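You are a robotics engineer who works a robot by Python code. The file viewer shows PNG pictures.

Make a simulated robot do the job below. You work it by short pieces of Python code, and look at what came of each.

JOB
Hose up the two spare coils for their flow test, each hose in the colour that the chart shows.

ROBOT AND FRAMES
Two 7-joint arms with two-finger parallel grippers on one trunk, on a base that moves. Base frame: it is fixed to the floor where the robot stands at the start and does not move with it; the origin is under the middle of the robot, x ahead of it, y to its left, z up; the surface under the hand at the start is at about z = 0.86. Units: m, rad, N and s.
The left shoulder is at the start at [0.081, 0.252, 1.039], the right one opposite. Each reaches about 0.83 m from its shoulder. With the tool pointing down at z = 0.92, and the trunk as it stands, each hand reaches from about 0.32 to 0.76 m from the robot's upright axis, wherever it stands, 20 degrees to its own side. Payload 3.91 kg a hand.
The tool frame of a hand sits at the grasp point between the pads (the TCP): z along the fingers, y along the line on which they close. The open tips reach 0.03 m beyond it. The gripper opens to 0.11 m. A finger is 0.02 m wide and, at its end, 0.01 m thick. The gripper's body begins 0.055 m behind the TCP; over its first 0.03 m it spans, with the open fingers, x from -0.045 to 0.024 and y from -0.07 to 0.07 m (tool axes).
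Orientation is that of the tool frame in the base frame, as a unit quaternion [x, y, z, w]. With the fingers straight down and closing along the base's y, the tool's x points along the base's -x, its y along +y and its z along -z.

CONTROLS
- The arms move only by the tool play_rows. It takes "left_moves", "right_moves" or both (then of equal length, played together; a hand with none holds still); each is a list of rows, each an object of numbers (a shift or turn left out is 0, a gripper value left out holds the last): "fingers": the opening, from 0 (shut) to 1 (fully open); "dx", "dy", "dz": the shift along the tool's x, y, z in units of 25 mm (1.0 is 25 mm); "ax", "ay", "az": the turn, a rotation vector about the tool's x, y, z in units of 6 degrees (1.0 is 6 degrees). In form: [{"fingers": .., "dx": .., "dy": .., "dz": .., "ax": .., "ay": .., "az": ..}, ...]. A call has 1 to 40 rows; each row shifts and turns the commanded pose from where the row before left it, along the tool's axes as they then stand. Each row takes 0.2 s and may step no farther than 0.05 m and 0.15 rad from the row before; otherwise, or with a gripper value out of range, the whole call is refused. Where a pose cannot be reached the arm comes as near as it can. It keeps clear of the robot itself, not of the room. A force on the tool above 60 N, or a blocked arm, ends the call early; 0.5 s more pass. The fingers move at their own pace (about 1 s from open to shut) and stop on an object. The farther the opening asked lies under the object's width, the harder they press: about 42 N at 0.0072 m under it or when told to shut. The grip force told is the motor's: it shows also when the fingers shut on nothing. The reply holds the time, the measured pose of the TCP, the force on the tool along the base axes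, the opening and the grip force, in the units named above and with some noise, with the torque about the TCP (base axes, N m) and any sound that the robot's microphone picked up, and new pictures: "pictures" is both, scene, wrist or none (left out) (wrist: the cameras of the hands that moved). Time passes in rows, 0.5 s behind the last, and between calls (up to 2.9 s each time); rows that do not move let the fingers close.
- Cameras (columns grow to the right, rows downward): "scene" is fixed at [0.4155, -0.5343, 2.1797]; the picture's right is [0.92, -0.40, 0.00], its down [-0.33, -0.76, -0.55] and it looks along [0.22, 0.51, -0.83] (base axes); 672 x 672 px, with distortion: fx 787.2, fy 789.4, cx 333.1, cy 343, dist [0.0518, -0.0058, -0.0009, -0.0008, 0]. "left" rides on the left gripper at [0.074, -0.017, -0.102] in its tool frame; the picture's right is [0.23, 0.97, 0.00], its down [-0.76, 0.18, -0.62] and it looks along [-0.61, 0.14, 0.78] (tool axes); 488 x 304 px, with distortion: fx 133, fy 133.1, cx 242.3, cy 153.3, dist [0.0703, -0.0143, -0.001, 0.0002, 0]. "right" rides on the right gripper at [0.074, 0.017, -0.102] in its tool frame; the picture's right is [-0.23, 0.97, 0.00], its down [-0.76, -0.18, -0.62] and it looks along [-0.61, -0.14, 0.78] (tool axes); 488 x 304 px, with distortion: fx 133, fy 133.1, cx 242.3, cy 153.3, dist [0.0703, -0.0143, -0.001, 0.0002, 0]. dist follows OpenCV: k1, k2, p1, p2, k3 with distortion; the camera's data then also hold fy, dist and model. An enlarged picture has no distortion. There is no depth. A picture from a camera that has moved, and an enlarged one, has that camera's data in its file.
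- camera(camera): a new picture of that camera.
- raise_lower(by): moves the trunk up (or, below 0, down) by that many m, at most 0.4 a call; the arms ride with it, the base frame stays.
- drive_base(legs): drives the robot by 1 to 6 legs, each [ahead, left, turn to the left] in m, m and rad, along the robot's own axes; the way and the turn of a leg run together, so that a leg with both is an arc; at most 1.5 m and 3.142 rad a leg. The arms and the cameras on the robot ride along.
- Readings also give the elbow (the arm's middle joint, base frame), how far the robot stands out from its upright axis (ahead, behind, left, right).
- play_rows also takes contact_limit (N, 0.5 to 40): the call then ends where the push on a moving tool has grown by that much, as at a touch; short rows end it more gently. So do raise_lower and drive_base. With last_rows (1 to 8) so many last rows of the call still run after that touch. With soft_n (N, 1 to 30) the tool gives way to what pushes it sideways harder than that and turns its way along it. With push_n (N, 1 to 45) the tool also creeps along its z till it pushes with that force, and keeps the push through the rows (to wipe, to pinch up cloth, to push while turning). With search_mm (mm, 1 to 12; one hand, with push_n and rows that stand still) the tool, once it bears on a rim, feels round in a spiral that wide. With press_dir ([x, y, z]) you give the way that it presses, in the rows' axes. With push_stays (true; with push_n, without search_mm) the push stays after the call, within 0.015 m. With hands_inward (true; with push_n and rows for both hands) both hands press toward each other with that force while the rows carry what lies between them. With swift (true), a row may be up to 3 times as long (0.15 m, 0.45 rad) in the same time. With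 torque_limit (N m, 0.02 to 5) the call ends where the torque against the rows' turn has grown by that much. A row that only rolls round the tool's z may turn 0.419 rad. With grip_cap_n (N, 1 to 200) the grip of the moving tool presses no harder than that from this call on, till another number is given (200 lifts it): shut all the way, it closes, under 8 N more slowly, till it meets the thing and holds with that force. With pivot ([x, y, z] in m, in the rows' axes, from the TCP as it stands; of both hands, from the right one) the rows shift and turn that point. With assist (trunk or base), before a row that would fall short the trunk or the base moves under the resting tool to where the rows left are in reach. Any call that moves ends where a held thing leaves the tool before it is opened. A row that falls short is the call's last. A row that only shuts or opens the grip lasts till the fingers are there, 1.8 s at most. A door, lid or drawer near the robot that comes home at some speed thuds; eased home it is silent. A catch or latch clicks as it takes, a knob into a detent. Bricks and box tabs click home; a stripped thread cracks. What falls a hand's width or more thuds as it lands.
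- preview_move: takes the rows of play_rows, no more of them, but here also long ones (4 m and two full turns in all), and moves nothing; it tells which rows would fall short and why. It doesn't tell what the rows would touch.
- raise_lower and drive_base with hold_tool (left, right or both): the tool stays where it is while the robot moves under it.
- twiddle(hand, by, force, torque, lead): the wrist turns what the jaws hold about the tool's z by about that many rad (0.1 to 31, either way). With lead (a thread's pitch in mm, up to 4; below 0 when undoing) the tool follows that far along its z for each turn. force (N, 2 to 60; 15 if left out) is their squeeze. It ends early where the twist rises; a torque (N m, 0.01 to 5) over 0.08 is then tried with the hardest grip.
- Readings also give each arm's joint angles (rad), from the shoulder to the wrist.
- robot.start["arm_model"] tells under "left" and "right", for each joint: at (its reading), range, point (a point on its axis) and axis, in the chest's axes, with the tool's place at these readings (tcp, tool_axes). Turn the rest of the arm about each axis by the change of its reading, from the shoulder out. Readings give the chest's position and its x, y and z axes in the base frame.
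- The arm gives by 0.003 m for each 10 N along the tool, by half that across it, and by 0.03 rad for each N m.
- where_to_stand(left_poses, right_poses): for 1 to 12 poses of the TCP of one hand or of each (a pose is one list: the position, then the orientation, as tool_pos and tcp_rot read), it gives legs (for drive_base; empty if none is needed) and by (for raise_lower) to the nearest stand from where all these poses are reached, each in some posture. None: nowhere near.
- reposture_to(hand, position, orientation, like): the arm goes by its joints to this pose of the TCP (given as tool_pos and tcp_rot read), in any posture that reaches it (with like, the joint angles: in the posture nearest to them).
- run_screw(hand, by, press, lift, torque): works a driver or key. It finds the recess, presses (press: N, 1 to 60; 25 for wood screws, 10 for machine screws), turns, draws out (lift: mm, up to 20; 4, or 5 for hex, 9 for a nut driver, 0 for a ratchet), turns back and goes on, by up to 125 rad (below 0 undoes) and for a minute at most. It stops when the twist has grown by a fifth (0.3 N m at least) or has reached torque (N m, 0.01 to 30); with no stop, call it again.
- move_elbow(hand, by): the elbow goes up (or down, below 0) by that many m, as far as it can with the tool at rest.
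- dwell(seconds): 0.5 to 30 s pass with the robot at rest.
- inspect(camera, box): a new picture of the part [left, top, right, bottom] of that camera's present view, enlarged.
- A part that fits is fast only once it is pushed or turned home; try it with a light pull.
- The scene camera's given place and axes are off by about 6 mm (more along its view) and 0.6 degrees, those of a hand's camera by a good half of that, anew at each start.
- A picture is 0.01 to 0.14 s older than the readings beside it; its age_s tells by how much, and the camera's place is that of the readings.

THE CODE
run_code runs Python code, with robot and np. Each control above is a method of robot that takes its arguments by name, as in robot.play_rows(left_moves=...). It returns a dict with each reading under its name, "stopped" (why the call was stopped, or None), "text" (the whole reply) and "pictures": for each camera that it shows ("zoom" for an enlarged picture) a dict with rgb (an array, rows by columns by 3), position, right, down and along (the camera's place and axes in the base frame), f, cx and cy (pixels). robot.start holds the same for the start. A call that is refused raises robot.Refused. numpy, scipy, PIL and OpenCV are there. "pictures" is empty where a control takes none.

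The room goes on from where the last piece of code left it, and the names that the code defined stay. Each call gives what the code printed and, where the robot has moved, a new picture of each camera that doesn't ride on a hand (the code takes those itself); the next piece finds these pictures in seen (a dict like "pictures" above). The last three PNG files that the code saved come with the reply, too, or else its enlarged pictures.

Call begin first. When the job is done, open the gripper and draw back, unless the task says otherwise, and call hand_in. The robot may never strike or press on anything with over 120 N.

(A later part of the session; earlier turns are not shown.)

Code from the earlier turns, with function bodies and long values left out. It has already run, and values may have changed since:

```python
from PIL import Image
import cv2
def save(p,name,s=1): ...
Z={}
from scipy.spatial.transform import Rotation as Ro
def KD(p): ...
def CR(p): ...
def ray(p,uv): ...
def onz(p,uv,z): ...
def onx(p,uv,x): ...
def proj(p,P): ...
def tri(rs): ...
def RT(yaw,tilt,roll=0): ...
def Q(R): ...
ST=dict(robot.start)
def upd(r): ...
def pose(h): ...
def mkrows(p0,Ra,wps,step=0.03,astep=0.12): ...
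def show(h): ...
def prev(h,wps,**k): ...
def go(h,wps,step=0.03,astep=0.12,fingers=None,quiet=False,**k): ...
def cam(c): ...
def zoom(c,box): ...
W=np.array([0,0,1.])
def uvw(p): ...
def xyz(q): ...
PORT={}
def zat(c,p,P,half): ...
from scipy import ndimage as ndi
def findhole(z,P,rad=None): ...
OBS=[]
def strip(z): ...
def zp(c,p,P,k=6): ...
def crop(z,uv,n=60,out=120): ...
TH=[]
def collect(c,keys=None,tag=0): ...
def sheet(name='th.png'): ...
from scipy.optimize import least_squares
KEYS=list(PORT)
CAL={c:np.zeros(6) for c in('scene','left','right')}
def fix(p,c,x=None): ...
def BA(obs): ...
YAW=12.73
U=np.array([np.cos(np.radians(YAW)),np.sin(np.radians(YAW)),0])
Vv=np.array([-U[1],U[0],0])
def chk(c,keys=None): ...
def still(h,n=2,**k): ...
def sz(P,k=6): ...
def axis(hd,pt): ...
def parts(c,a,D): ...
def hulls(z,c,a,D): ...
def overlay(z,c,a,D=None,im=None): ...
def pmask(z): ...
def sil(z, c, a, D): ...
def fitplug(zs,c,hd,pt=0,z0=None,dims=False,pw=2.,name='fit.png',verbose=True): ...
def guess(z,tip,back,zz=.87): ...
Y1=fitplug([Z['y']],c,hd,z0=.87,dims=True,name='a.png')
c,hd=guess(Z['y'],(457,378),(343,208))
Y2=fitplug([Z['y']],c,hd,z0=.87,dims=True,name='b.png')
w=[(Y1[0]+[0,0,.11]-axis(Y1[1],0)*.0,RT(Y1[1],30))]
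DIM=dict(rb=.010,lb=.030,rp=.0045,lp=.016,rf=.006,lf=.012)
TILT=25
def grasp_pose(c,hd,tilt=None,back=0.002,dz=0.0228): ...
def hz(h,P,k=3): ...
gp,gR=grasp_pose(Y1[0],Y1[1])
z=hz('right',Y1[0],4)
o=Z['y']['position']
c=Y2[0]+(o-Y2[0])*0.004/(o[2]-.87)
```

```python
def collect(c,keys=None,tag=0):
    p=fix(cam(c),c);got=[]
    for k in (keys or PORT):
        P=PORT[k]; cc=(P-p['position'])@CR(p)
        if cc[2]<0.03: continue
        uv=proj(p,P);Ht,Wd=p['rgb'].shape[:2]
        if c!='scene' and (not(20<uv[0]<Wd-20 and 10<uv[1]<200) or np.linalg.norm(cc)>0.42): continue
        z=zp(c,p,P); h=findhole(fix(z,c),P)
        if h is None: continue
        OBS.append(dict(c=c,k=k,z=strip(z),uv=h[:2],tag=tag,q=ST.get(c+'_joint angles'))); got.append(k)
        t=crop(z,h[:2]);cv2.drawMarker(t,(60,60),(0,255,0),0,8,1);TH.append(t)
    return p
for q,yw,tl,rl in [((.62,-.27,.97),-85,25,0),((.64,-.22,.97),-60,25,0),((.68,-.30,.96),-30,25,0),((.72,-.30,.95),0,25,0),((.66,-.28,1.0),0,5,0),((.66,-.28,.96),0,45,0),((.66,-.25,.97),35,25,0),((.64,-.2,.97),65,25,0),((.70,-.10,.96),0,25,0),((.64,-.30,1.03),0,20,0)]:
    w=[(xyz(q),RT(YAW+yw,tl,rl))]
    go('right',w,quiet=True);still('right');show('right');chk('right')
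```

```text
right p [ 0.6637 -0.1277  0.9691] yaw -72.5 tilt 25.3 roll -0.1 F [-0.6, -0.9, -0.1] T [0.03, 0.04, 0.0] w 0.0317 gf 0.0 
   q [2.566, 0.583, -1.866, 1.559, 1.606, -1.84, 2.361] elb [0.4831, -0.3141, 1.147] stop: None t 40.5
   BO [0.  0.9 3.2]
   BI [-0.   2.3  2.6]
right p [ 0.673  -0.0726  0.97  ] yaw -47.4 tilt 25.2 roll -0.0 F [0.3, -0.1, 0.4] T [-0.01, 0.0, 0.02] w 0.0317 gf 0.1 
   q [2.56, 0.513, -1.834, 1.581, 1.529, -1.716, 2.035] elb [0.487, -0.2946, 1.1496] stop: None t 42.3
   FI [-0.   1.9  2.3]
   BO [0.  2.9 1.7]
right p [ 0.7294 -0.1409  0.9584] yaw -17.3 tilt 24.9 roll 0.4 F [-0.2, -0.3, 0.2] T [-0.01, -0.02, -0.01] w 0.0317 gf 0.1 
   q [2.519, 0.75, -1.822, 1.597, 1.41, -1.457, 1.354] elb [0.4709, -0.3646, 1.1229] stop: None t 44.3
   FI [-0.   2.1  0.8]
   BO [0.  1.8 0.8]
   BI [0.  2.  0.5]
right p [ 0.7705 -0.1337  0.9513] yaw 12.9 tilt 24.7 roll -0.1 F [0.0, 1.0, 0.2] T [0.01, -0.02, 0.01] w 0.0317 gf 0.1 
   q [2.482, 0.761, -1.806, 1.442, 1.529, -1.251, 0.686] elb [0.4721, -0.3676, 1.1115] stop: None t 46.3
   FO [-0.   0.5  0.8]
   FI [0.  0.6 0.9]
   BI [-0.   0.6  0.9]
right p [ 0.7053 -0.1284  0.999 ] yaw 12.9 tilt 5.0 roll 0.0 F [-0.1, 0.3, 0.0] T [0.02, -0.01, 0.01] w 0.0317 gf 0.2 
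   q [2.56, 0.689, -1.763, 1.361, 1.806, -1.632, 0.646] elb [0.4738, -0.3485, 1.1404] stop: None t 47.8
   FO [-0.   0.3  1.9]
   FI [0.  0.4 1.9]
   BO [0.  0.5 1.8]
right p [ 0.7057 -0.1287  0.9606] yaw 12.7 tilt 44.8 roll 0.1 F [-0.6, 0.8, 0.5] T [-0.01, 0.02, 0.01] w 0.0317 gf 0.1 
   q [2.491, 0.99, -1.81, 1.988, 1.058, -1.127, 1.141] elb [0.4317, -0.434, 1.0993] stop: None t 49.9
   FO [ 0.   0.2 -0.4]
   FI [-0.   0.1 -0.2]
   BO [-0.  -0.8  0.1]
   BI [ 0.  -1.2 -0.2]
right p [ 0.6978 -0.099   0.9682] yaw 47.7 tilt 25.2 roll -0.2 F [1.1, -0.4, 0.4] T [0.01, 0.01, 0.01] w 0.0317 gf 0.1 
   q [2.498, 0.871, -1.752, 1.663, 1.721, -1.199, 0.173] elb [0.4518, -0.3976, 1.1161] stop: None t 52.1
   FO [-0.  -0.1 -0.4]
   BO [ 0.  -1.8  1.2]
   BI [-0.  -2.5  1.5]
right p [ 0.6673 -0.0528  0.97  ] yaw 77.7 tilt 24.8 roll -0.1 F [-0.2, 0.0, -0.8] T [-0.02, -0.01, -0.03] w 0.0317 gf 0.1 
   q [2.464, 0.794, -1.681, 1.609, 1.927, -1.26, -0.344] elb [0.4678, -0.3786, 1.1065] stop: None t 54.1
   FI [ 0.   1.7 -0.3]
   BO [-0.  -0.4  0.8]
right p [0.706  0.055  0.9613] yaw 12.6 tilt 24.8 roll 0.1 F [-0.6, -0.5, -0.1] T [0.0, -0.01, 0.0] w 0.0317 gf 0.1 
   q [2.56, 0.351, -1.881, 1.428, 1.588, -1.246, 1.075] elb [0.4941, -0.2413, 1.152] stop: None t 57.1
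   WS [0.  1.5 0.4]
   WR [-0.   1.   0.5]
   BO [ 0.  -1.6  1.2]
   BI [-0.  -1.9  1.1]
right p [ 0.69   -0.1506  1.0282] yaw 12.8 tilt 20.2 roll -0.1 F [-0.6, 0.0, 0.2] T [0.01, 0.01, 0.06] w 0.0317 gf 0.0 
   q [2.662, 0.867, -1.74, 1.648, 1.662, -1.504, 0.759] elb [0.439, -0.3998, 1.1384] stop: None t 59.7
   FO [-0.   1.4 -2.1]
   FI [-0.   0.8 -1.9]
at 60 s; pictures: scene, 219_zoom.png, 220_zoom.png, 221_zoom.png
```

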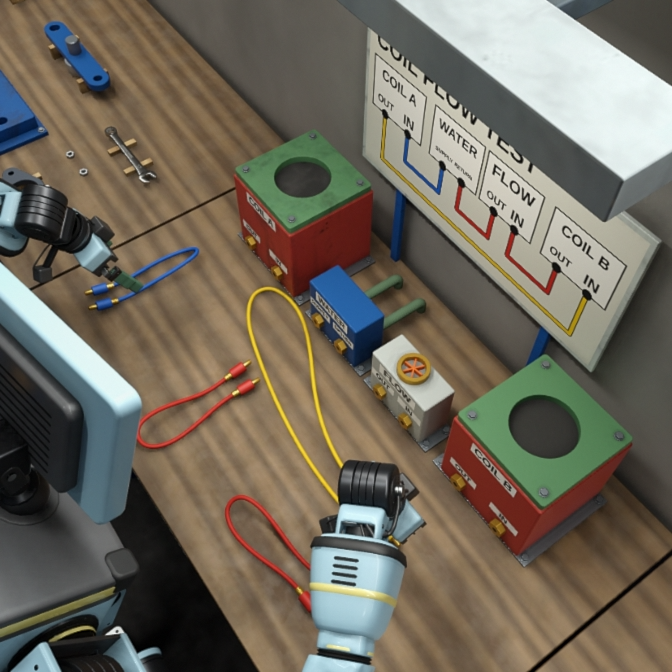

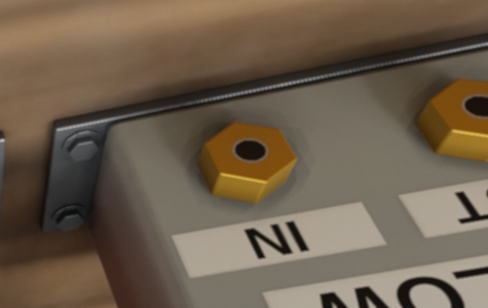

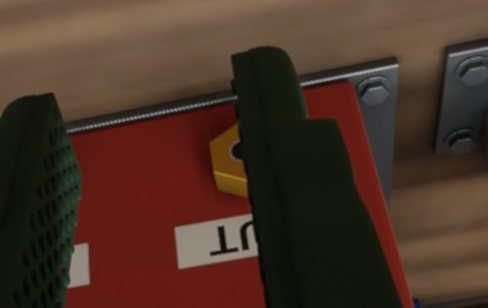

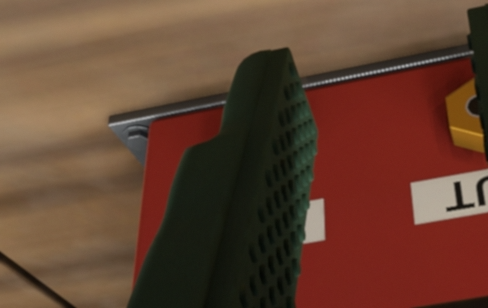

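```python
VN=np.array([.385,.285,.138,.062,-.062,-.138,-.285,-.385])
def groups(obs):
    g=[];last=None
    for o in obs:
        if last is None or o['c']!=last['c'] or np.linalg.norm(o['z']['position']-last['z']['position'])>0.004: g.append([])
        g[-1].append(o);last=o
    return g
def BA2(obs,st=.0006,sr=.003,apply=True):
    G=groups(obs);hg=[g for g in G if g[0]['c']!='scene'];CN=('scene','left','right')
    pre=[]
    for g in G:
        for o in g:
            a,d=ray(o['z'],o['uv']);M=CR(o['z']);pre.append((a,M,M.T@d,KEYS.index(o['k']),CN.index(o['c']),next((i for i,h in enumerate(hg) if h is g),-1)))
    A=np.array([p[0] for p in pre]);M=np.array([p[1] for p in pre]);d=np.array([p[2] for p in pre]);ki,ci,gi=[np.array([p[j] for p in pre]) for j in(3,4,5)]
    def ports(x): return np.array([xyz((x[0]+x[1]*v,v+dv,x[2])) for v,dv in zip(VN,x[3:11])])
    def res(x):
        P=ports(x);C=x[11:29].reshape(3,6);E=np.vstack([x[29:].reshape(-1,6),np.zeros(6)]);T=C[ci]+E[gi]
        a=A+np.einsum('nij,nj->ni',M,T[:,:3]);dd=np.einsum('nij,nj->ni',M,Ro.from_rotvec(T[:,3:]).apply(d))
        e=np.cross(P[ki]-a,dd)/0.0003
        return np.r_[e.ravel(),C[0]/np.array([.006,.006,.01,.01,.01,.01]),(C[1:]/np.array([.003,.003,.003,.006,.006,.006])).ravel(),(E[:-1]/np.array([st]*3+[sr]*3)).ravel()]
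    x0=np.r_[.7863,0,.905,np.zeros(8+18+6*len(hg))]
    s=least_squares(res,x0,loss='soft_l1',x_scale=.001);x=s.x;sd=np.sqrt(np.diag(np.linalg.inv(s.jac.T@s.jac)))
    print('u,slope,z',x[:3],sd[:3],'dv',x[3:11],'cost',s.cost)
    for i,c in enumerate(CN):
        print(c,x[11+6*i:17+6*i],sd[11+6*i:17+6*i])
        if apply:CAL[c]=x[11+6*i:17+6*i]
    if apply:
        for k,P in zip(KEYS,ports(x)):PORT[k]=P
    print(np.round(np.linalg.norm(s.fun[:3*len(obs)].reshape(-1,3),axis=1)*.3,1))
    for g,e in zip(hg,x[29:].reshape(-1,6)):print(g[0]['c'],len(g),np.round(e*1000,1))
BA2(OBS)
```

```text
u,slope,z [ 0.7871 -0.0005  0.9053] [0.0006 0.0021 0.0011] dv [ 0.0005  0.0004  0.0002  0.     -0.0002 -0.0003 -0.0003 -0.0003] cost 25.55606714886907
scene [ 0.0002 -0.0008  0.001   0.0025 -0.0024 -0.0078] [0.0053 0.0053 0.0033 0.0034 0.0034 0.0028]
left [ 0.0041  0.002   0.0023 -0.0025  0.0028 -0.0029] [0.0011 0.0014 0.0011 0.0038 0.0026 0.0018]
right [ 0.0005  0.0033 -0.0023  0.0008  0.0043 -0.0054] [0.0006 0.0011 0.0007 0.002  0.0022 0.0013]
[0.1 0.1 0.7 0.  0.1 0.  0.  0.  0.1 0.1 0.1 0.1 0.1 0.1 0.1 0.1 0.1 0.1 0.1 0.1 0.  0.1 0.1 0.1 0.  0.1 0.  0.1 0.1 0.1 0.  0.1 0.1 0.  0.1 0.1 0.  0.1 0.
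 0.1 0.1 0.1 0.2 0.  0.1 0.1 0.1 0.1 0.1 0.1 0.1 0.  0.  0.1 0.1 0.3 0.1 0.1 0.1 0.1 0.1 0.1 0.1 0.1 0.1 0.  0.1 0.2 0.1 0.  0.1 0.1 0.1 0.  0.1 0.  0.  0.1
 0.  0.1 0.1 0.1 0.1 0.  0.1 0.1 0.1 0.  0.  0.1]
left 3 [-0.4 -0.1  0.5  0.7 -2.2 -1.3]
right 2 [-0.2 -0.   0.   0.1 -2.6  0.6]
left 4 [ 0.2  0.1  0.3 -0.6  1.6 -0.8]
left 2 [-0.   0.2 -0.1 -1.2 -0.5 -0.1]
left 4 [-0.1 -0.1 -0.6  0.2 -1.7  0.9]
left 5 [-0.  -0.5  0.6  2.8  0.1  2. ]
left 6 [ 0.1  0.3 -1.  -0.8  1.4 -1.7]
left 2 [ 0.3  0.2  0.  -1.1  1.7  0.4]
right 4 [ 0.   0.2  0.3 -1.9 -0.7  0.8]
right 2 [ 0.2  0.2 -0.  -1.5  1.6 -1. ]
right 3 [-0.  -0.2 -1.   1.   0.4 -1.5]
right 4 [-0.1  0.2 -0.8 -0.4  2.4  0.5]
right 5 [-0.  -0.1 -0.7  1.5  0.4  0.3]
right 2 [ 0.5 -0.4  0.   2.   1.9  0.3]
right 4 [ 0.2  0.2 -0.2 -1.2  1.1 -0.1]
right 2 [-0.  -0.2  0.1  1.2  0.  -1.5]
right 2 [ 0.1 -0.2 -0.   1.8  0.2 -0.5]
right 2 [-0.1  0.2  0.4 -1.8 -1.6  0.2]
right 3 [-0.2  0.4  0.6 -1.8 -2.4  1.2]
right 3 [-0.3  0.  -0.4  0.1 -0.7 -1.1]
right 3 [-0.2 -0.2  0.   1.1 -1.3 -2.2]
right 4 [ 0.2 -0.  -0.1  0.1  1.4 -0.7]
right 3 [ 0.2 -0.2  0.7  0.7  1.5  1. ]
right 2 [-0.4 -0.1 -0.1  1.  -5.  -0. ]
right 4 [ 0.2 -0.   0.7 -0.1  1.   0.7]
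right 2 [ 0.1  0.3  0.  -2.3  0.8  1.3]
at 60 s; pictures: none, as the robot has not moved
```

```python
def unfix(z,c,x):
    M2=CR(z);M=M2@Ro.from_rotvec(x[3:]).as_matrix().T;q=dict(z);q['position']=z['position']-M@x[:3];q['right'],q['down'],q['along']=M.T;return q
oldS=np.array([-0.0012,-0.0023,0.0042,0.0017,-0.0024,-0.0083]);oldR=np.array([0.0025,0.0051,-0.0041,0.0068,0.0028,-0.0082])
Z['y']=fix(unfix(Z['y'],'scene',oldS),'scene');Z['yh']=fix(unfix(Z['yh'],'right',oldR),'right');SC=fix(cam('scene'),'scene')
def feat(z):
    im=cv2.GaussianBlur(z['rgb'],(0,0),1.0);hsv=cv2.cvtColor(im,cv2.COLOR_RGB2HSV).astype(float);mx=im.max(2).astype(float);mn=im.min(2).astype(float)
    f=(mx-mn)/(mx+25.)
    green=(im[...,1].astype(float)>=im[...,0])&(im[...,1].astype(float)>im[...,2]*0.95)
    f[green]=0.2
    return cv2.GaussianBlur(f,(0,0),0.7),ndi.binary_dilation(green,iterations=2)
def fitplug(zs,c,hd,pt=0,z0=None,pw=3.,name='fit.png',verbose=True,wins=(5,3,1.5,1,.7),occ=True):
    F=[feat(z) for z in zs];x=np.r_[c,hd/1000,pt/1000];un=lambda x:(x[:3],axis(x[3]*1000,x[4]*1000),DIM)
    for win in wins:
        cc,a,D=un(x);T=[]
        for z,(f,gr) in zip(zs,F):
            s=z['f']/((cc-z['position'])@z['along']);uv=proj(z,sil(z,cc,a,D));H=hulls(z,cc,a,D)
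            D2=dict(D);D2.update(rb=D['rb']+.0002,rp=D['rp']+.0002,rf=D['rf']+.0002)
            idx=[];tg=[];nn=[]
            sdist=lambda p:max(cv2.pointPolygonTest(h,(float(p[0]),float(p[1])),True) for h in H)
            for i,p in enumerate(uv):
                if sdist(p)>0.0005*s or not(3<p[0]<f.shape[1]-4 and 3<p[1]<f.shape[0]-4):continue
                n=-np.array([sdist(p+[1,0])-sdist(p-[1,0]),sdist(p+[0,1])-sdist(p-[0,1])]);n/=np.linalg.norm(n)+1e-9
                t=np.arange(-win*s/1000-2,win*s/1000+2.01,.5);q=p+np.outer(t,n)
                pr=ndi.map_coordinates(f,[q[:,1],q[:,0]],order=1,mode='nearest');g=pr[:-4]-pr[4:];j=np.argmax(g)
                if g[j]<0.035:continue
                qi=np.clip(np.round(q[j+2]).astype(int),0,[f.shape[1]-1,f.shape[0]-1])
                if occ and gr[qi[1],qi[0]]:continue
                idx.append(i);tg.append(q[j+2]);nn.append(n)
            T.append((idx,np.array(tg).reshape(-1,2),np.array(nn).reshape(-1,2),s))
        fs=max(.2,win/4)
        def res(x):
            cc,a,D=un(x);r=[]
            for z,(idx,tg,nn,s) in zip(zs,T): r+=list(((proj(z,sil(z,cc,a,D))[idx]-tg)*nn).sum(1)/s*1000)
            if z0 is not None:r+=[(x[2]-z0)*1000*fs]*10
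            r.append((x[4]*1000-pt)/pw*fs)
            return np.array(r)
        s=least_squares(res,x,loss='soft_l1' if win>2 else 'cauchy',f_scale=fs,x_scale=.001);x=s.x
    cc,a,D=un(x);ims=[]
    for z,t in zip(zs,T):
        im=overlay(z,cc,a,D)
        for p in t[1]:cv2.circle(im,(int(round(p[0])),int(round(p[1]))),1,(255,0,255),-1)
        ims.append(im)
    Hm=max(i.shape[0] for i in ims)
    Image.fromarray(np.hstack([cv2.resize(i,(int(i.shape[1]*Hm/i.shape[0]),Hm),interpolation=cv2.INTER_CUBIC) for i in ims])).save(name)
    if verbose:print('plug',cc,'uvw',uvw(cc),'hd %.1f (rel %.1f) pitch %.1f'%(x[3]*1000,x[3]*1000-YAW,x[4]*1000),'medres %.2f'%np.median(abs(s.fun)),[len(t[0]) for t in T])
    return cc,x[3]*1000,x[4]*1000
Y1=fitplug([Z['y']],Y1[0],Y1[1],z0=.8703,name='a.png')
fitplug([Z['yh']],Y1[0],Y1[1],z0=.8703,name='a.png')
Y1b=fitplug([Z['y'],Z['yh']],Y1[0],Y1[1],name='b.png',pw=10)
Y2b=fitplug([Z['y'],Z['yh']],Y2[0],Y2[1],name='c.png',pw=10)
```

```text
plug [ 0.6563 -0.126   0.8703] uvw [ 0.6124 -0.2675  0.8703] hd -81.6 (rel -94.4) pitch 0.5 medres 0.13 [51]
plug [ 0.6556 -0.1281  0.8705] uvw [ 0.6113 -0.2694  0.8705] hd -82.6 (rel -95.4) pitch 6.9 medres 0.06 [45]
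plug [ 0.6558 -0.1267  0.8724] uvw [ 0.6117 -0.2681  0.8724] hd -82.9 (rel -95.7) pitch 5.0 medres 0.18 [47, 45]
plug [ 0.6968 -0.1257  0.8722] uvw [ 0.6519 -0.2761  0.8722] hd -81.9 (rel -94.7) pitch 4.4 medres 0.15 [47, 44]
at 60 s; pictures: a.png, b.png, c.png
```

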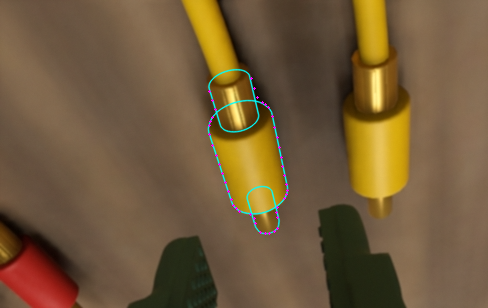

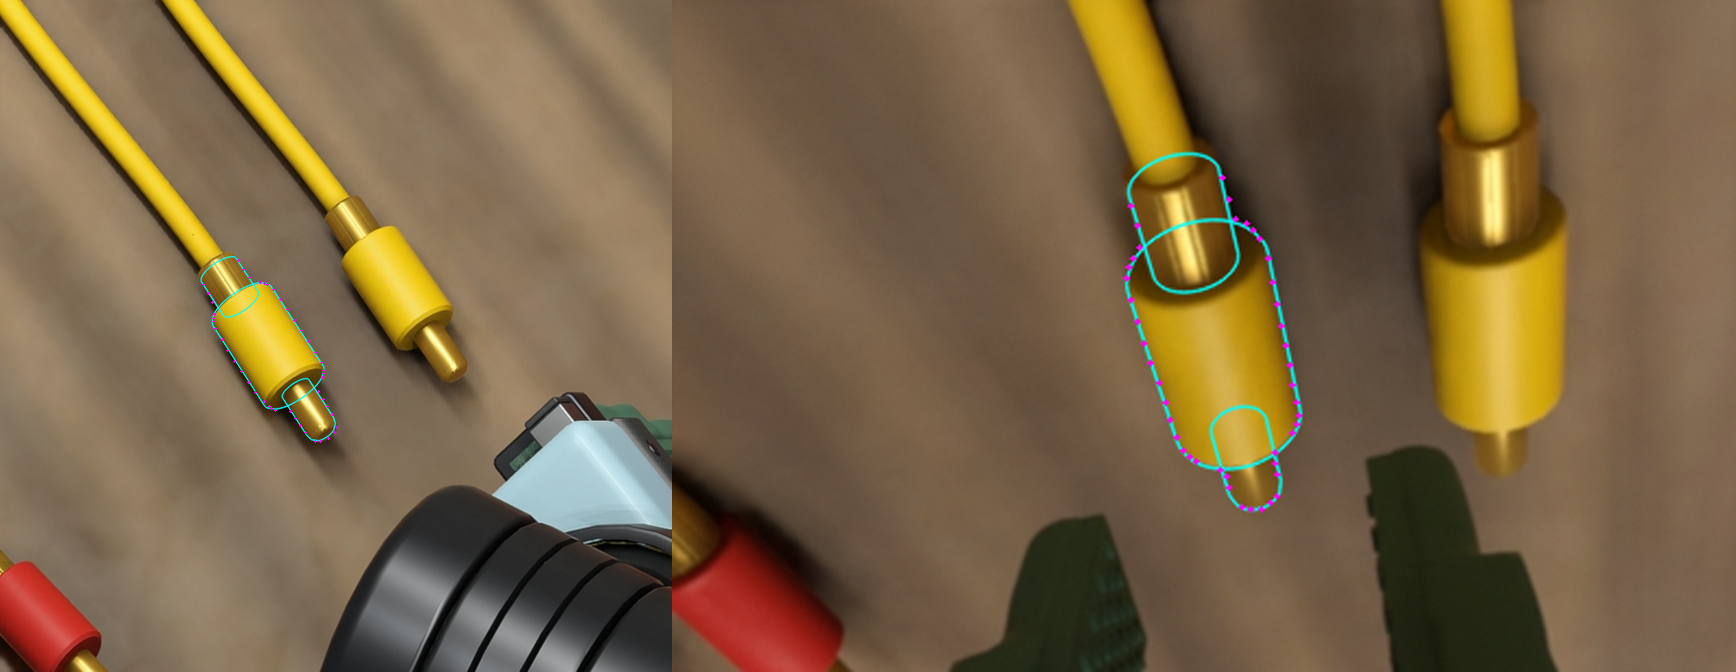

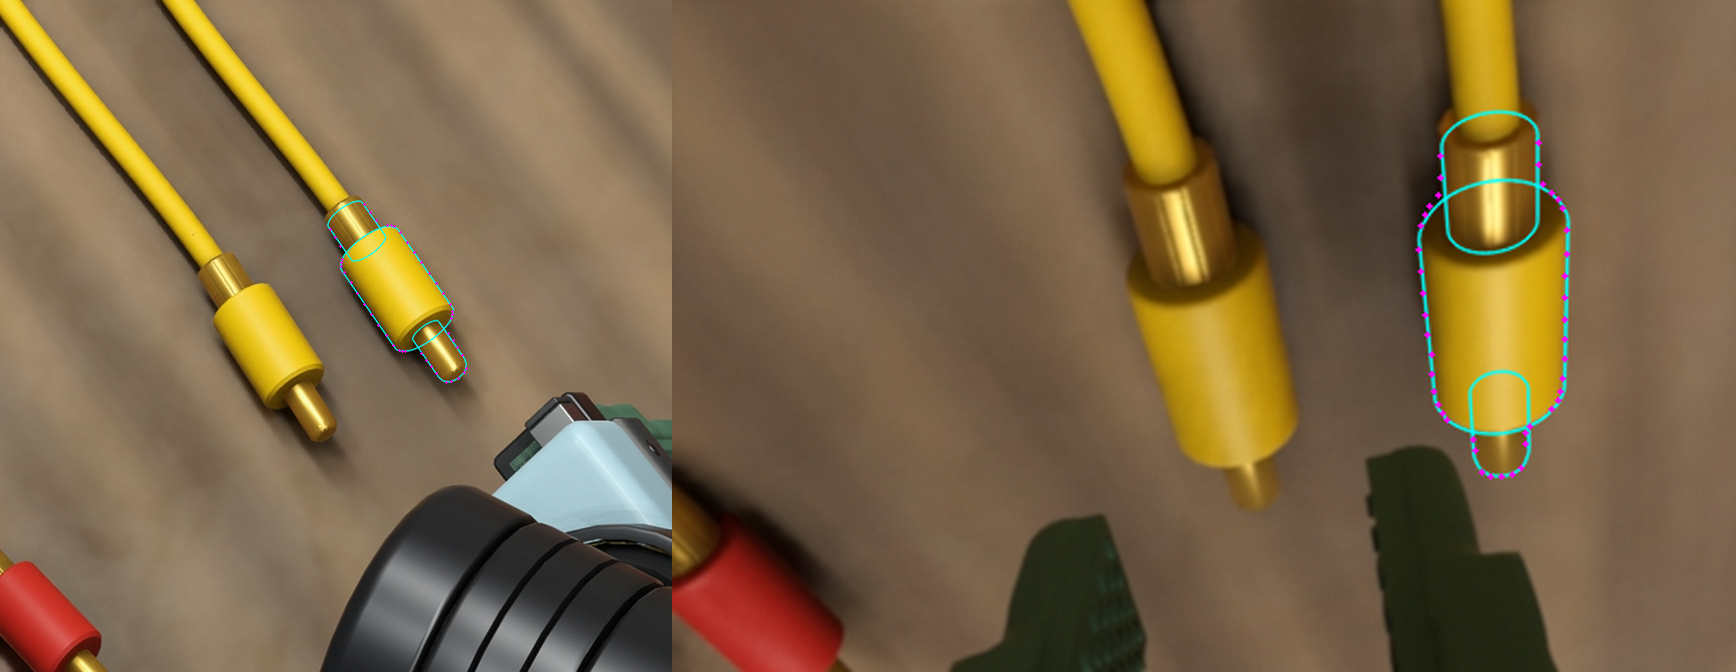

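```python
DIM['lf']=.014
c,hd,pt=Y1b;hd=-82.3
gp,gR=grasp_pose([c[0],c[1],.8703],hd)
go('right',[(gp+[0,0,.10],gR)])
go('right',[(gp+[0,0,.03],gR)]);still('right')
z=hz('right',c,4);fitplug([z],c,hd,5,z0=.872,name='a.png')
go('right',[(gp+[0,0,.012],gR)],step=.01);still('right');show('right')
go('right',[(gp,gR)],step=.004,contact_limit=4);print(gp)
z=hz('right',c,3);save(z,'b.png',2)
```

```text
right p [ 0.6553 -0.1154  0.9929] yaw -82.7 tilt 25.1 roll 0.1 F [-0.4, -0.2, -0.2] T [0.0, -0.03, -0.02] w 0.0317 gf 0.0 
   q [2.635, 0.518, -1.888, 1.478, 1.723, -1.902, 2.506] elb [0.4819, -0.2959, 1.1617] stop: None t 62.9
right p [ 0.6522 -0.112   0.9232] yaw -82.0 tilt 25.0 roll -0.3 F [-0.4, 0.3, 0.4] T [-0.03, -0.03, 0.0] w 0.0317 gf 0.0 
   q [2.506, 0.538, -1.916, 1.553, 1.648, -1.796, 2.576] elb [0.4927, -0.2995, 1.1343] stop: None t 64.0
plug [ 0.6566 -0.1274  0.8718] uvw [ 0.6124 -0.2689  0.8718] hd -82.8 (rel -95.5) pitch 5.6 medres 0.09 [43]
right p [ 0.6554 -0.1153  0.9068] yaw -82.6 tilt 24.9 roll -0.2 F [0.2, 0.1, -0.3] T [-0.03, -0.02, -0.03] w 0.0317 gf 0.0 
   q [2.505, 0.538, -1.951, 1.552, 1.648, -1.759, 2.583] elb [0.495, -0.2985, 1.1274] stop: None t 65.3
right p [ 0.6552 -0.1151  0.9068] yaw -82.6 tilt 24.9 roll -0.2 F [0.5, 0.7, -0.7] T [-0.02, 0.02, 0.0] w 0.0317 gf 0.1 
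   q [2.505, 0.538, -1.951, 1.552, 1.646, -1.759, 2.583] elb [0.495, -0.2985, 1.1274] stop: None t 65.8
right p [ 0.6541 -0.1137  0.8931] yaw -82.1 tilt 25.1 roll 0.2 F [0.5, -0.3, 0.5] T [0.01, -0.03, 0.03] w 0.0317 gf 0.0 
   q [2.484, 0.538, -1.957, 1.567, 1.621, -1.738, 2.599] elb [0.4954, -0.3027, 1.1204] stop: None t 67.1
[ 0.6541 -0.1142  0.8931]
at 67 s; pictures: scene, a.png, b.png
```

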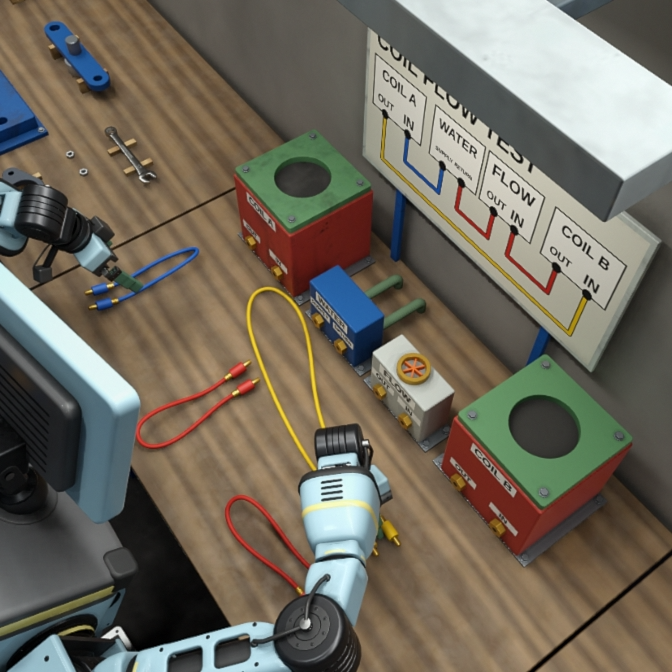

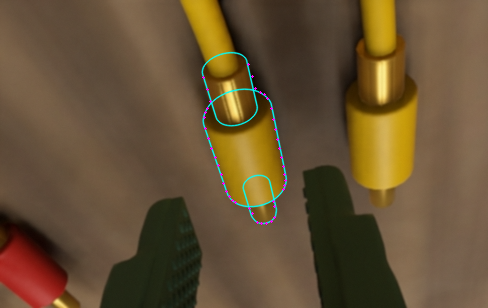

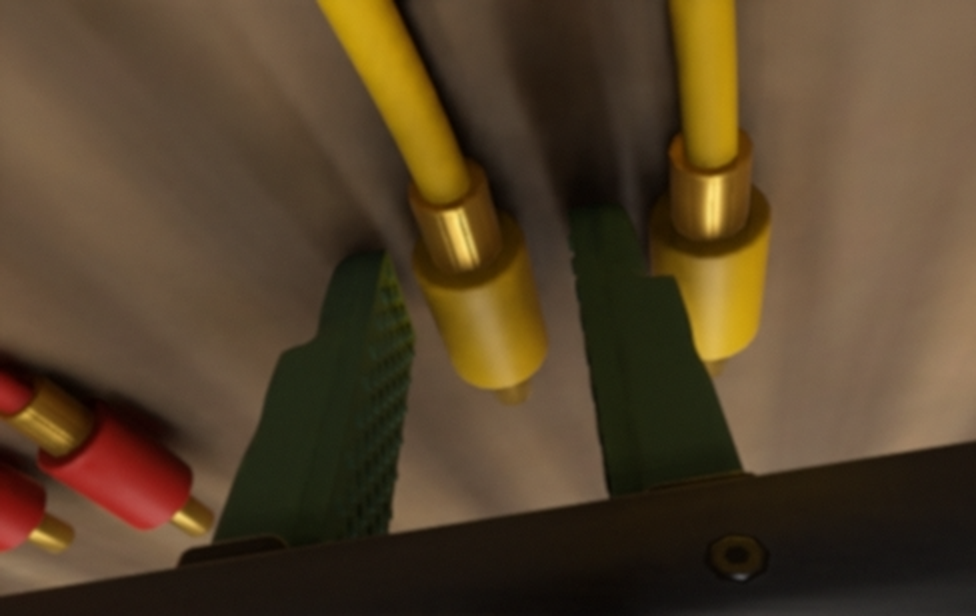

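```python
def rel(h,d,step=.002,**k):
    p,Rm=pose(h);return go(h,[(p+np.array(d),None)],step=step,**k)
def grip(h,w,**k):
    r=upd(robot.play_rows(**{h+'_moves':[dict(fingers=w/0.11)]+[dict(dx=0)]*2},**k));show(h);return r
r=rel('right',[0,0,-.005],step=.001,contact_limit=3);print(r['text'][:300])
```

```text
right p [ 0.6549 -0.1137  0.8918] yaw -82.1 tilt 25.1 roll 0.2 F [0.6, -0.4, 0.4] T [-0.02, -0.02, 0.01] w 0.0319 gf 0.2 
   q [2.48, 0.538, -1.957, 1.569, 1.62, -1.738, 2.599] elb [0.4929, -0.2975, 1.1175] stop: stopped in row 5 (right hand): the force on the tool changed by as much as was asked; the commanded pose now lies on the row's line, as far along as the tool got t 68.5
time_s: 68.5
left_tool_pos: [0.4126, 0.4593, 1.0795]
left_tcp_rot: [-0.106, 0.971, 0.026, 0.214]
left_wrist_force: [0.5, -0.3, 0.5]
left_wrist_torque: [0.01, 0.03, -0.03]
left_gripper_width: 0.1102
left_gripper_force: 0.0
left_joint angles: [-0.099, 1.876, 1.297, 2.082, 1.756, -1.642, 0.806]
left_el
at 69 s; pictures: scene
```

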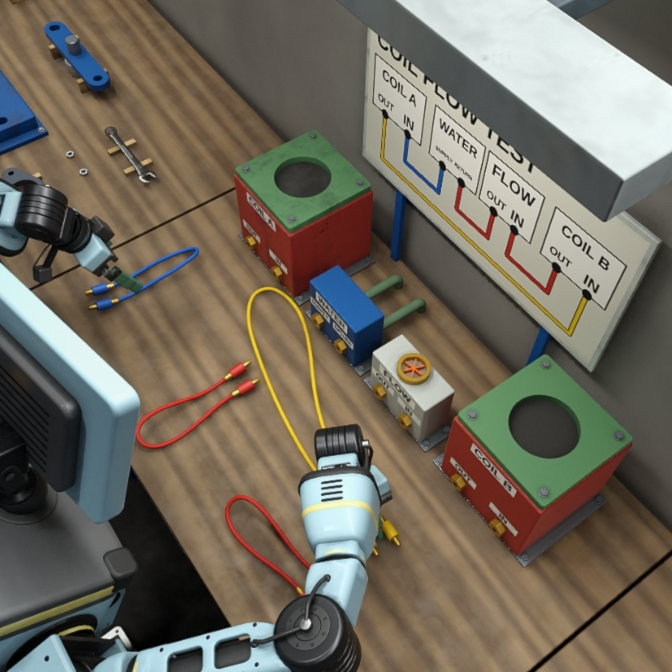

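```python
rel('right',[0,0,.001]);still('right')
z0=hz('right',c,4);pre=fitplug([z0],c,hd,5,z0=.8718,name='a.png')
def inhand(h,f):
    p,Rm=pose(h);cc=Rm.T@(f[0]-p);a=Rm.T@axis(f[1],f[2]);print('in hand c',cc,'axis',a,'tilt needed %.1f, side %.1f'%(np.degrees(np.arctan2(a[2],-a[0])),np.degrees(np.arcsin(a[1]))));return cc,a
inhand('right',pre)
grip('right',0)
z1=hz('right',c,4);f=fitplug([z1],pre[0],pre[1],pre[2],z0=.8718,name='b.png');IH=inhand('right',f)
rel('right',[0,0,.05],step=.01);still('right');show('right')
p,Rm=pose('right');z2=hz('right',p+Rm@IH[0],4)
Image.fromarray(overlay(z2,p+Rm@IH[0],Rm@IH[1])).resize((976,616),Image.LANCZOS).save('c.png')
```

```text
right p [ 0.6539 -0.1147  0.8947] yaw -82.1 tilt 25.1 roll 0.2 F [-0.1, -0.2, 0.0] T [0.02, -0.05, -0.01] w 0.0318 gf 0.1 
   q [2.484, 0.541, -1.955, 1.573, 1.621, -1.74, 2.599] elb [0.4961, -0.3019, 1.1147] stop: None t 69.0
plug [ 0.656  -0.1277  0.8715] uvw [ 0.6117 -0.2691  0.8715] hd -82.9 (rel -95.6) pitch 5.9 medres 0.07 [39]
in hand c [-0.0021  0.0001  0.0267] axis [-0.9442 -0.0141  0.329 ] tilt needed 19.2, side -0.8
right p [ 0.654  -0.1146  0.8947] yaw -82.1 tilt 25.1 roll 0.2 F [0.9, -0.8, 0.1] T [0.03, 0.02, -0.05] w 0.0184 gf 42.0 
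   q [2.484, 0.541, -1.955, 1.573, 1.621, -1.74, 2.599] elb [0.4961, -0.3019, 1.1147] stop: None t 70.5
plug [ 0.6564 -0.1267  0.8719] uvw [ 0.6123 -0.2683  0.8719] hd -82.5 (rel -95.2) pitch 5.7 medres 0.01 [20]
in hand c [-0.0015  0.0006  0.0259] axis [-0.9436 -0.0074  0.3309] tilt needed 19.3, side -0.4
right p [ 0.6539 -0.1143  0.9415] yaw -82.0 tilt 25.2 roll 0.4 F [0.4, 0.4, 0.5] T [-0.03, -0.01, -0.01] w 0.0184 gf 41.9 
   q [2.545, 0.539, -1.908, 1.543, 1.662, -1.826, 2.559] elb [0.4922, -0.2992, 1.137] stop: None t 72.2
right p [ 0.654  -0.1141  0.9415] yaw -82.0 tilt 25.3 roll 0.3 F [-0.6, 0.4, -0.7] T [-0.05, 0.02, -0.03] w 0.0184 gf 41.8 
   q [2.545, 0.539, -1.908, 1.543, 1.662, -1.824, 2.557] elb [0.4922, -0.2992, 1.137] stop: None t 72.6
at 73 s; pictures: scene, a.png, b.png, c.png
```

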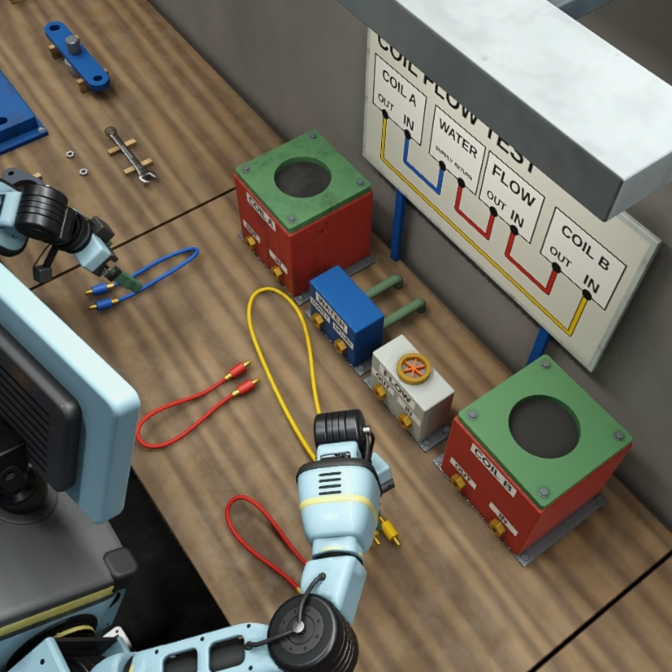

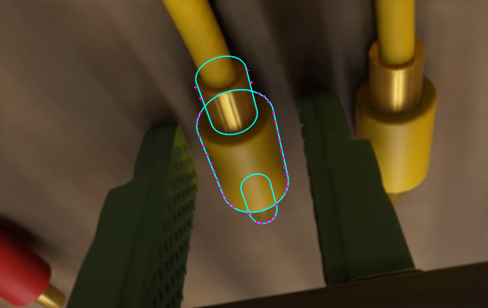

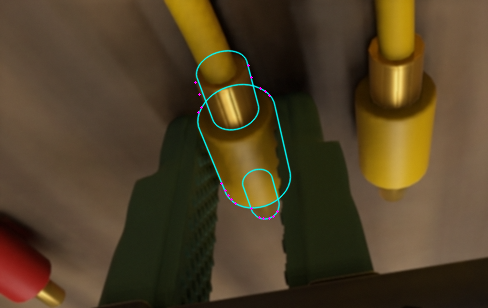

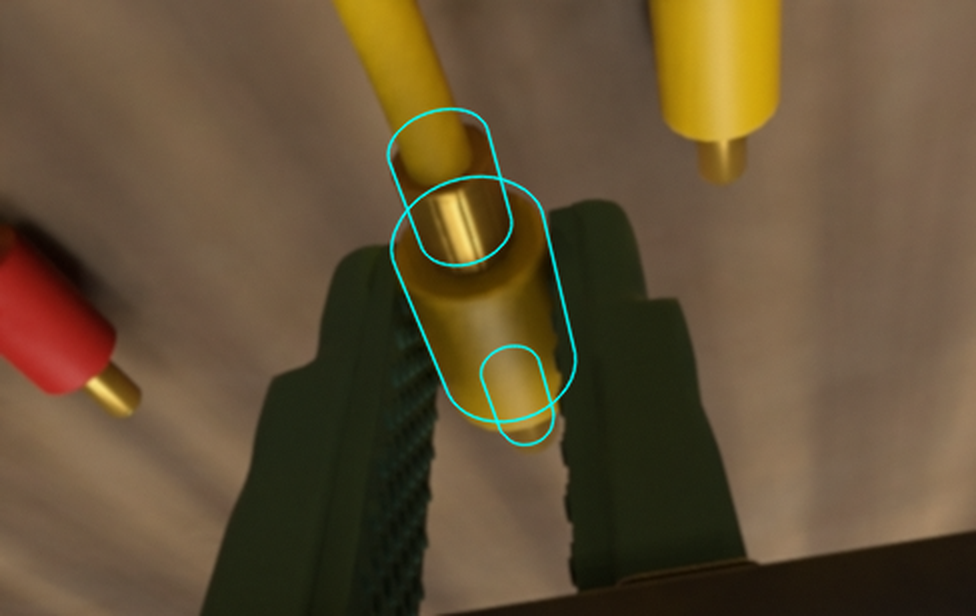

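```python
def ins_pose(k,IH,gap,off=(0,0)):
    cc,a=IH;t=np.degrees(np.arctan2(a[2],-a[0]));Rm=RT(YAW,t)
    tip=cc+a*0.031
    return PORT[k]-U*gap+Vv*off[0]+W*off[1]-Rm@tip,Rm
def tipnow(h,IH):
    p,Rm=pose(h);return p+Rm@(IH[0]+IH[1]*.031)
IH=(np.array([-.0018,0,.026]),np.array([-.944,0,.33]))
p1,R1=ins_pose('BI',IH,.03)
w=[(xyz((.63,-.36,.96)),RT(YAW-45,22)),(p1-U*.02+W*.02,R1),(p1,R1)]
prev('right',w)
go('right',w,step=.02,astep=.1);still('right');show('right')
print('tip-port',uvw(tipnow('right',IH)-PORT['BI']))
z=sz(tipnow('right',IH));p,Rm=pose('right');save(dict(rgb=overlay(z,p+Rm@IH[0],Rm@IH[1])),'a.png')
z2=hz('right',tipnow('right',IH),4);save(dict(rgb=overlay(z2,p+Rm@IH[0],Rm@IH[1])),'b.png',2)
```

```text
every row is in reach
right p [ 0.7827 -0.2197  0.9296] yaw 12.4 tilt 19.6 roll 0.4 F [0.4, 0.4, -1.1] T [0.0, -0.03, -0.13] w 0.0185 gf 42.2 
   q [2.478, 0.853, -1.869, 1.314, 1.646, -1.257, 0.45] elb [0.4599, -0.3928, 1.103] stop: None t 77.0
right p [ 0.7829 -0.2195  0.9296] yaw 12.4 tilt 19.6 roll 0.4 F [0.2, 0.8, -1.3] T [0.02, 0.01, -0.11] w 0.0185 gf 41.9 
   q [2.478, 0.852, -1.869, 1.314, 1.646, -1.258, 0.45] elb [0.4567, -0.3942, 1.1027] stop: None t 77.5
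tip-port [-0.0306 -0.0014  0.0006]
at 78 s; pictures: scene, a.png, b.png
```

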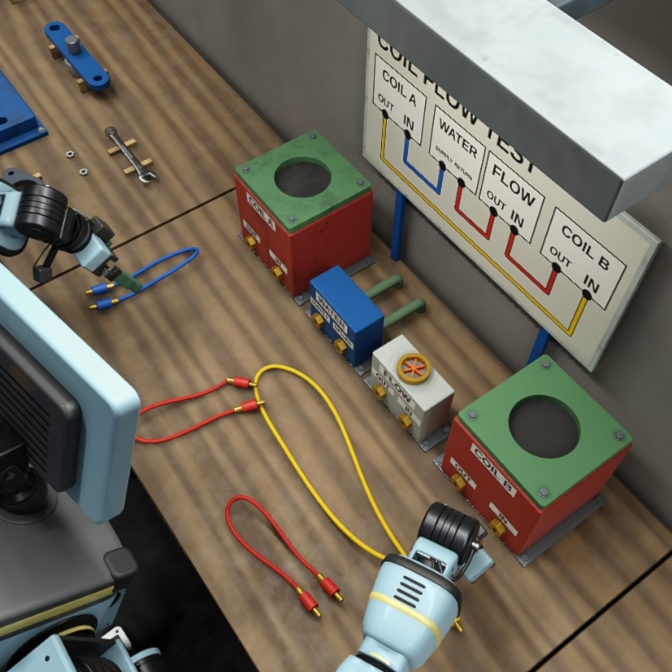

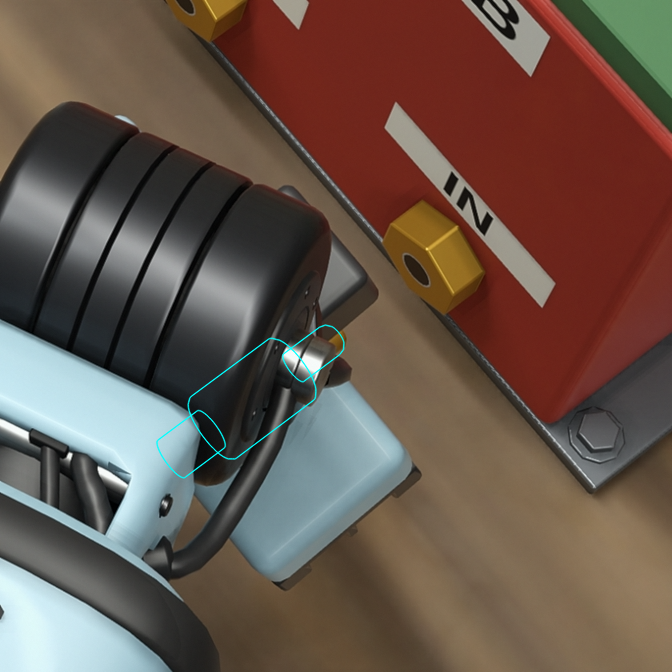

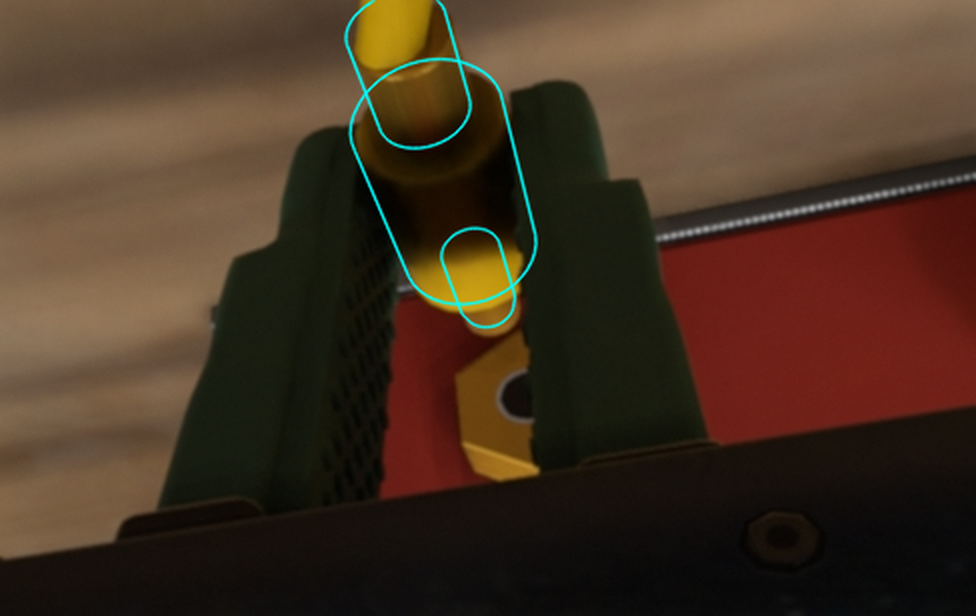

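```python
w=[(xyz((.58,.2,1.04)),RT(YAW-35,30)),(xyz((.67,-.05,.97)),RT(YAW-78,35))]
r=prev('left',w)
if 'every row' in r['text']:
    go('left',w);still('left',3);show('left')
    pl=cam('left');save(pl,'a.png',2)
    zl=hz('left',tipnow('right',IH),6);p,Rm=pose('right');save(dict(rgb=overlay(zl,p+Rm@IH[0],Rm@IH[1])),'b.png',2)
    print(findhole(zl,PORT['BI']),proj(zl,PORT['BI']))
```

```text
left hand would fall short: row 4 (row 4: joint 2 at its end (1 is at the shoulder); short by 0.117 m and 0.314 rad; another posture of the arm reaches the last pose; with assist the robot looks for a place from which the rows are in reach)
at 78 s; pictures: scene
```

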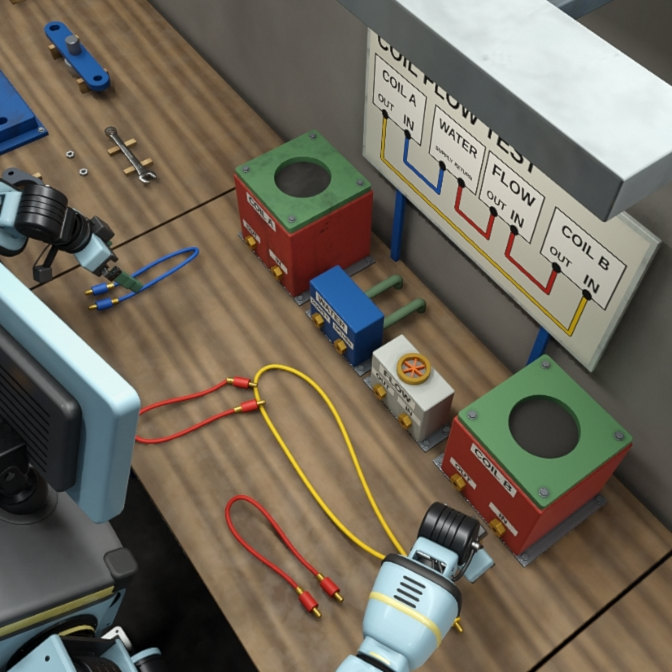

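```python
AM=robot.start['arm_model']
def FK(h,q,full=False):
    m=AM[h];Rr=np.eye(3);t=np.zeros(3);pts=[]
    for i in range(7):
        p=np.array(m['point'][i]);a=np.array(m['axis'][i]);a=a/np.linalg.norm(a)
        pts.append(Rr@p+t);Ri=Ro.from_rotvec(a*(q[i]-m['at'][i])).as_matrix();t=Rr@(p-Ri@p)+t;Rr=Rr@Ri
    C=np.array(ST['chest axes']).T;c=np.array(ST['chest position'])
    P=C@(Rr@np.array(m['tcp'])+t)+c;Rm=C@Rr@np.array(m['tool_axes']).T
    return (P,Rm,[C@p+c for p in pts]) if full else (P,Rm)
def IK(h,P,Rm,q0,w=0.003):
    lo,hi=np.array(AM[h]['range']).T;q0=np.clip(q0,lo+.03,hi-.03)
    def res(q):
        p,R_=FK(h,q);return np.r_[p-P,0.3*Ro.from_matrix(R_@Rm.T).as_rotvec(),w*(q-q0)]
    s=least_squares(res,q0,bounds=(lo+.02,hi-.02));return s.x,np.linalg.norm(s.fun[:6])
for h in('left','right'):
    P,Rm,pts=FK(h,ST[h+'_joint angles'],True);print(P,ST[h+'_tool_pos'],pts[3],ST[h+'_elbow'])
qR=np.array([2.5,1.0,-1.6,1.8,1.6,-1.6,.8])
for q,yw,tl in[((.52,.40,1.10),0,25),((.5,.5,1.10),0,25),((.67,-.05,.97),-78,35),((.745,.385,.93),0,25),((.745,.06,.93),0,25),((.49,.47,.893),-170,30),((.49,.47,.893),190,30)]:
    s,e=IK('left',xyz(q),RT(YAW+yw,tl),qR);print(q,yw,s,round(e,4),uvw(FK('left',s,True)[2][3]))
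```

```text
[0.4119 0.4601 1.0799] [0.4126, 0.4594, 1.0795] [0.0952 0.5949 1.1298] [0.0967, 0.5949, 1.1285]
[ 0.7829 -0.2183  0.9293] [0.7829, -0.2195, 0.9296] [ 0.4582 -0.3946  1.1025] [0.4567, -0.3942, 1.1027]
(0.52, 0.4, 1.1) 0 [ 2.7115  1.2861 -1.4418  1.9321  1.6841 -1.7837  0.6666] 0.0 [0.2384 0.5617 1.1031]
(0.5, 0.5, 1.1) 0 [ 2.7155  1.4483 -1.4167  1.7963  1.644  -1.8325  0.3651] 0.0 [0.1937 0.5777 1.0768]
(0.67, -0.05, 0.97) -78 [ 2.2093  0.2295 -1.3603  1.2392  1.749  -1.2191 -0.356 ] 0.0001 [0.4645 0.2961 1.0581]
(0.745, 0.385, 0.93) 0 [ 2.3255  0.8588 -1.6382  1.2702  1.4745 -1.2591  0.4399] 0.0 [0.3731 0.482  1.0732]
(0.745, 0.06, 0.93) 0 [ 2.3349  0.2183 -1.6595  1.1634  1.3862 -1.3407  0.9851] 0.0001 [0.4612 0.2919 1.0906]
(0.49, 0.47, 0.893) -170 [ 2.4419  1.1961 -1.8843  1.51    1.9292 -1.9871 -2.6153] 0.0002 [0.2815 0.5496 1.0682]
(0.49, 0.47, 0.893) 190 [ 2.4419  1.1961 -1.8843  1.51    1.9292 -1.9871 -2.6153] 0.0002 [0.2815 0.5496 1.0682]
at 78 s; pictures: none, as the robot has not moved
```

```python
P=xyz((.5,.5,1.12));Rm=RT(YAW,27)
go('left',[(P,Rm)])
s,e=IK('left',P,Rm,np.array([2.7,1.45,-1.42,1.8,1.64,-1.8,.36]));q0=np.array(ST['left_joint angles'])
for t in np.linspace(0,1,7):
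    p_,R_,pts=FK('left',q0+(s-q0)*t,True);print(uvw(p_),uvw(pts[3]))
r=upd(robot.reposture_to(hand='left',position=[float(v) for v in P],orientation=Q(Rm),like=[float(v) for v in s]));show('left')
w=[(xyz((.58,.2,1.05)),RT(YAW-35,30)),(xyz((.67,-.05,.97)),RT(YAW-78,35))]
r=prev('left',w)
if 'every row' in r['text']:
    go('left',w);still('left',3);show('left')
    pl=cam('left');save(pl,'a.png',2)
    zl=hz('left',tipnow('right',IH),6);p,Rm=pose('right');save(dict(rgb=overlay(zl,p+Rm@IH[0],Rm@IH[1])),'b.png',2)
    print(findhole(zl,PORT['BI']),proj(zl,PORT['BI']))
```

```text
left p [0.3767 0.5979 1.1204] yaw 12.6 tilt 27.3 roll -0.1 F [-0.5, 0.0, 0.4] T [0.01, -0.01, 0.02] w 0.1102 gf 0.1 
   q [0.026, 1.714, 1.276, 1.773, 1.689, -1.782, 0.354] elb [0.0523, 0.602, 1.0935] stop: None t 79.1
[0.4999 0.5002 1.1188] [0.1849 0.5762 1.0937]
[0.4804 0.5278 1.115 ] [0.1631 0.5803 1.0854]
[0.4708 0.5426 1.1031] [0.1542 0.583  1.069 ]
[0.4736 0.5419 1.0919] [0.1595 0.5839 1.0543]
[0.4845 0.5291 1.0896] [0.1745 0.5827 1.0495]
[0.4958 0.512  1.0995] [0.1907 0.5797 1.059 ]
[0.5  0.5  1.12] [0.1986 0.5758 1.0813]
left p [0.3787 0.598  1.1209] yaw 12.9 tilt 27.1 roll 0.2 F [-0.7, 0.0, -0.3] T [0.0, -0.06, 0.0] w 0.1102 gf 0.0 
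   q [1.754, 1.307, -0.314, 1.817, 1.459, -2.021, 0.358] elb [0.1006, 0.6049, 1.0496] stop: None t 85.9
every row is in reach
left p [0.6619 0.0982 0.97  ] yaw -65.4 tilt 35.2 roll 0.1 F [0.4, 0.0, 0.8] T [0.01, 0.0, 0.01] w 0.1102 gf 0.1 
   q [1.925, 0.147, -0.986, 1.251, 1.395, -1.436, -0.368] elb [0.3872, 0.3675, 1.0063] stop: None t 90.8
left p [0.6615 0.0981 0.9703] yaw -65.4 tilt 35.2 roll 0.1 F [-0.9, 0.3, 0.2] T [0.0, 0.0, -0.02] w 0.1102 gf 0.1 
   q [1.923, 0.147, -0.986, 1.255, 1.395, -1.438, -0.367] elb [0.3872, 0.3675, 1.0063] stop: None t 91.4
(np.float64(292.0612244897959), np.float64(166.12244897959184), np.float64(0.9764215473179535)) [290.9053 164.3232]
at 91 s; pictures: scene, a.png, b.png
```

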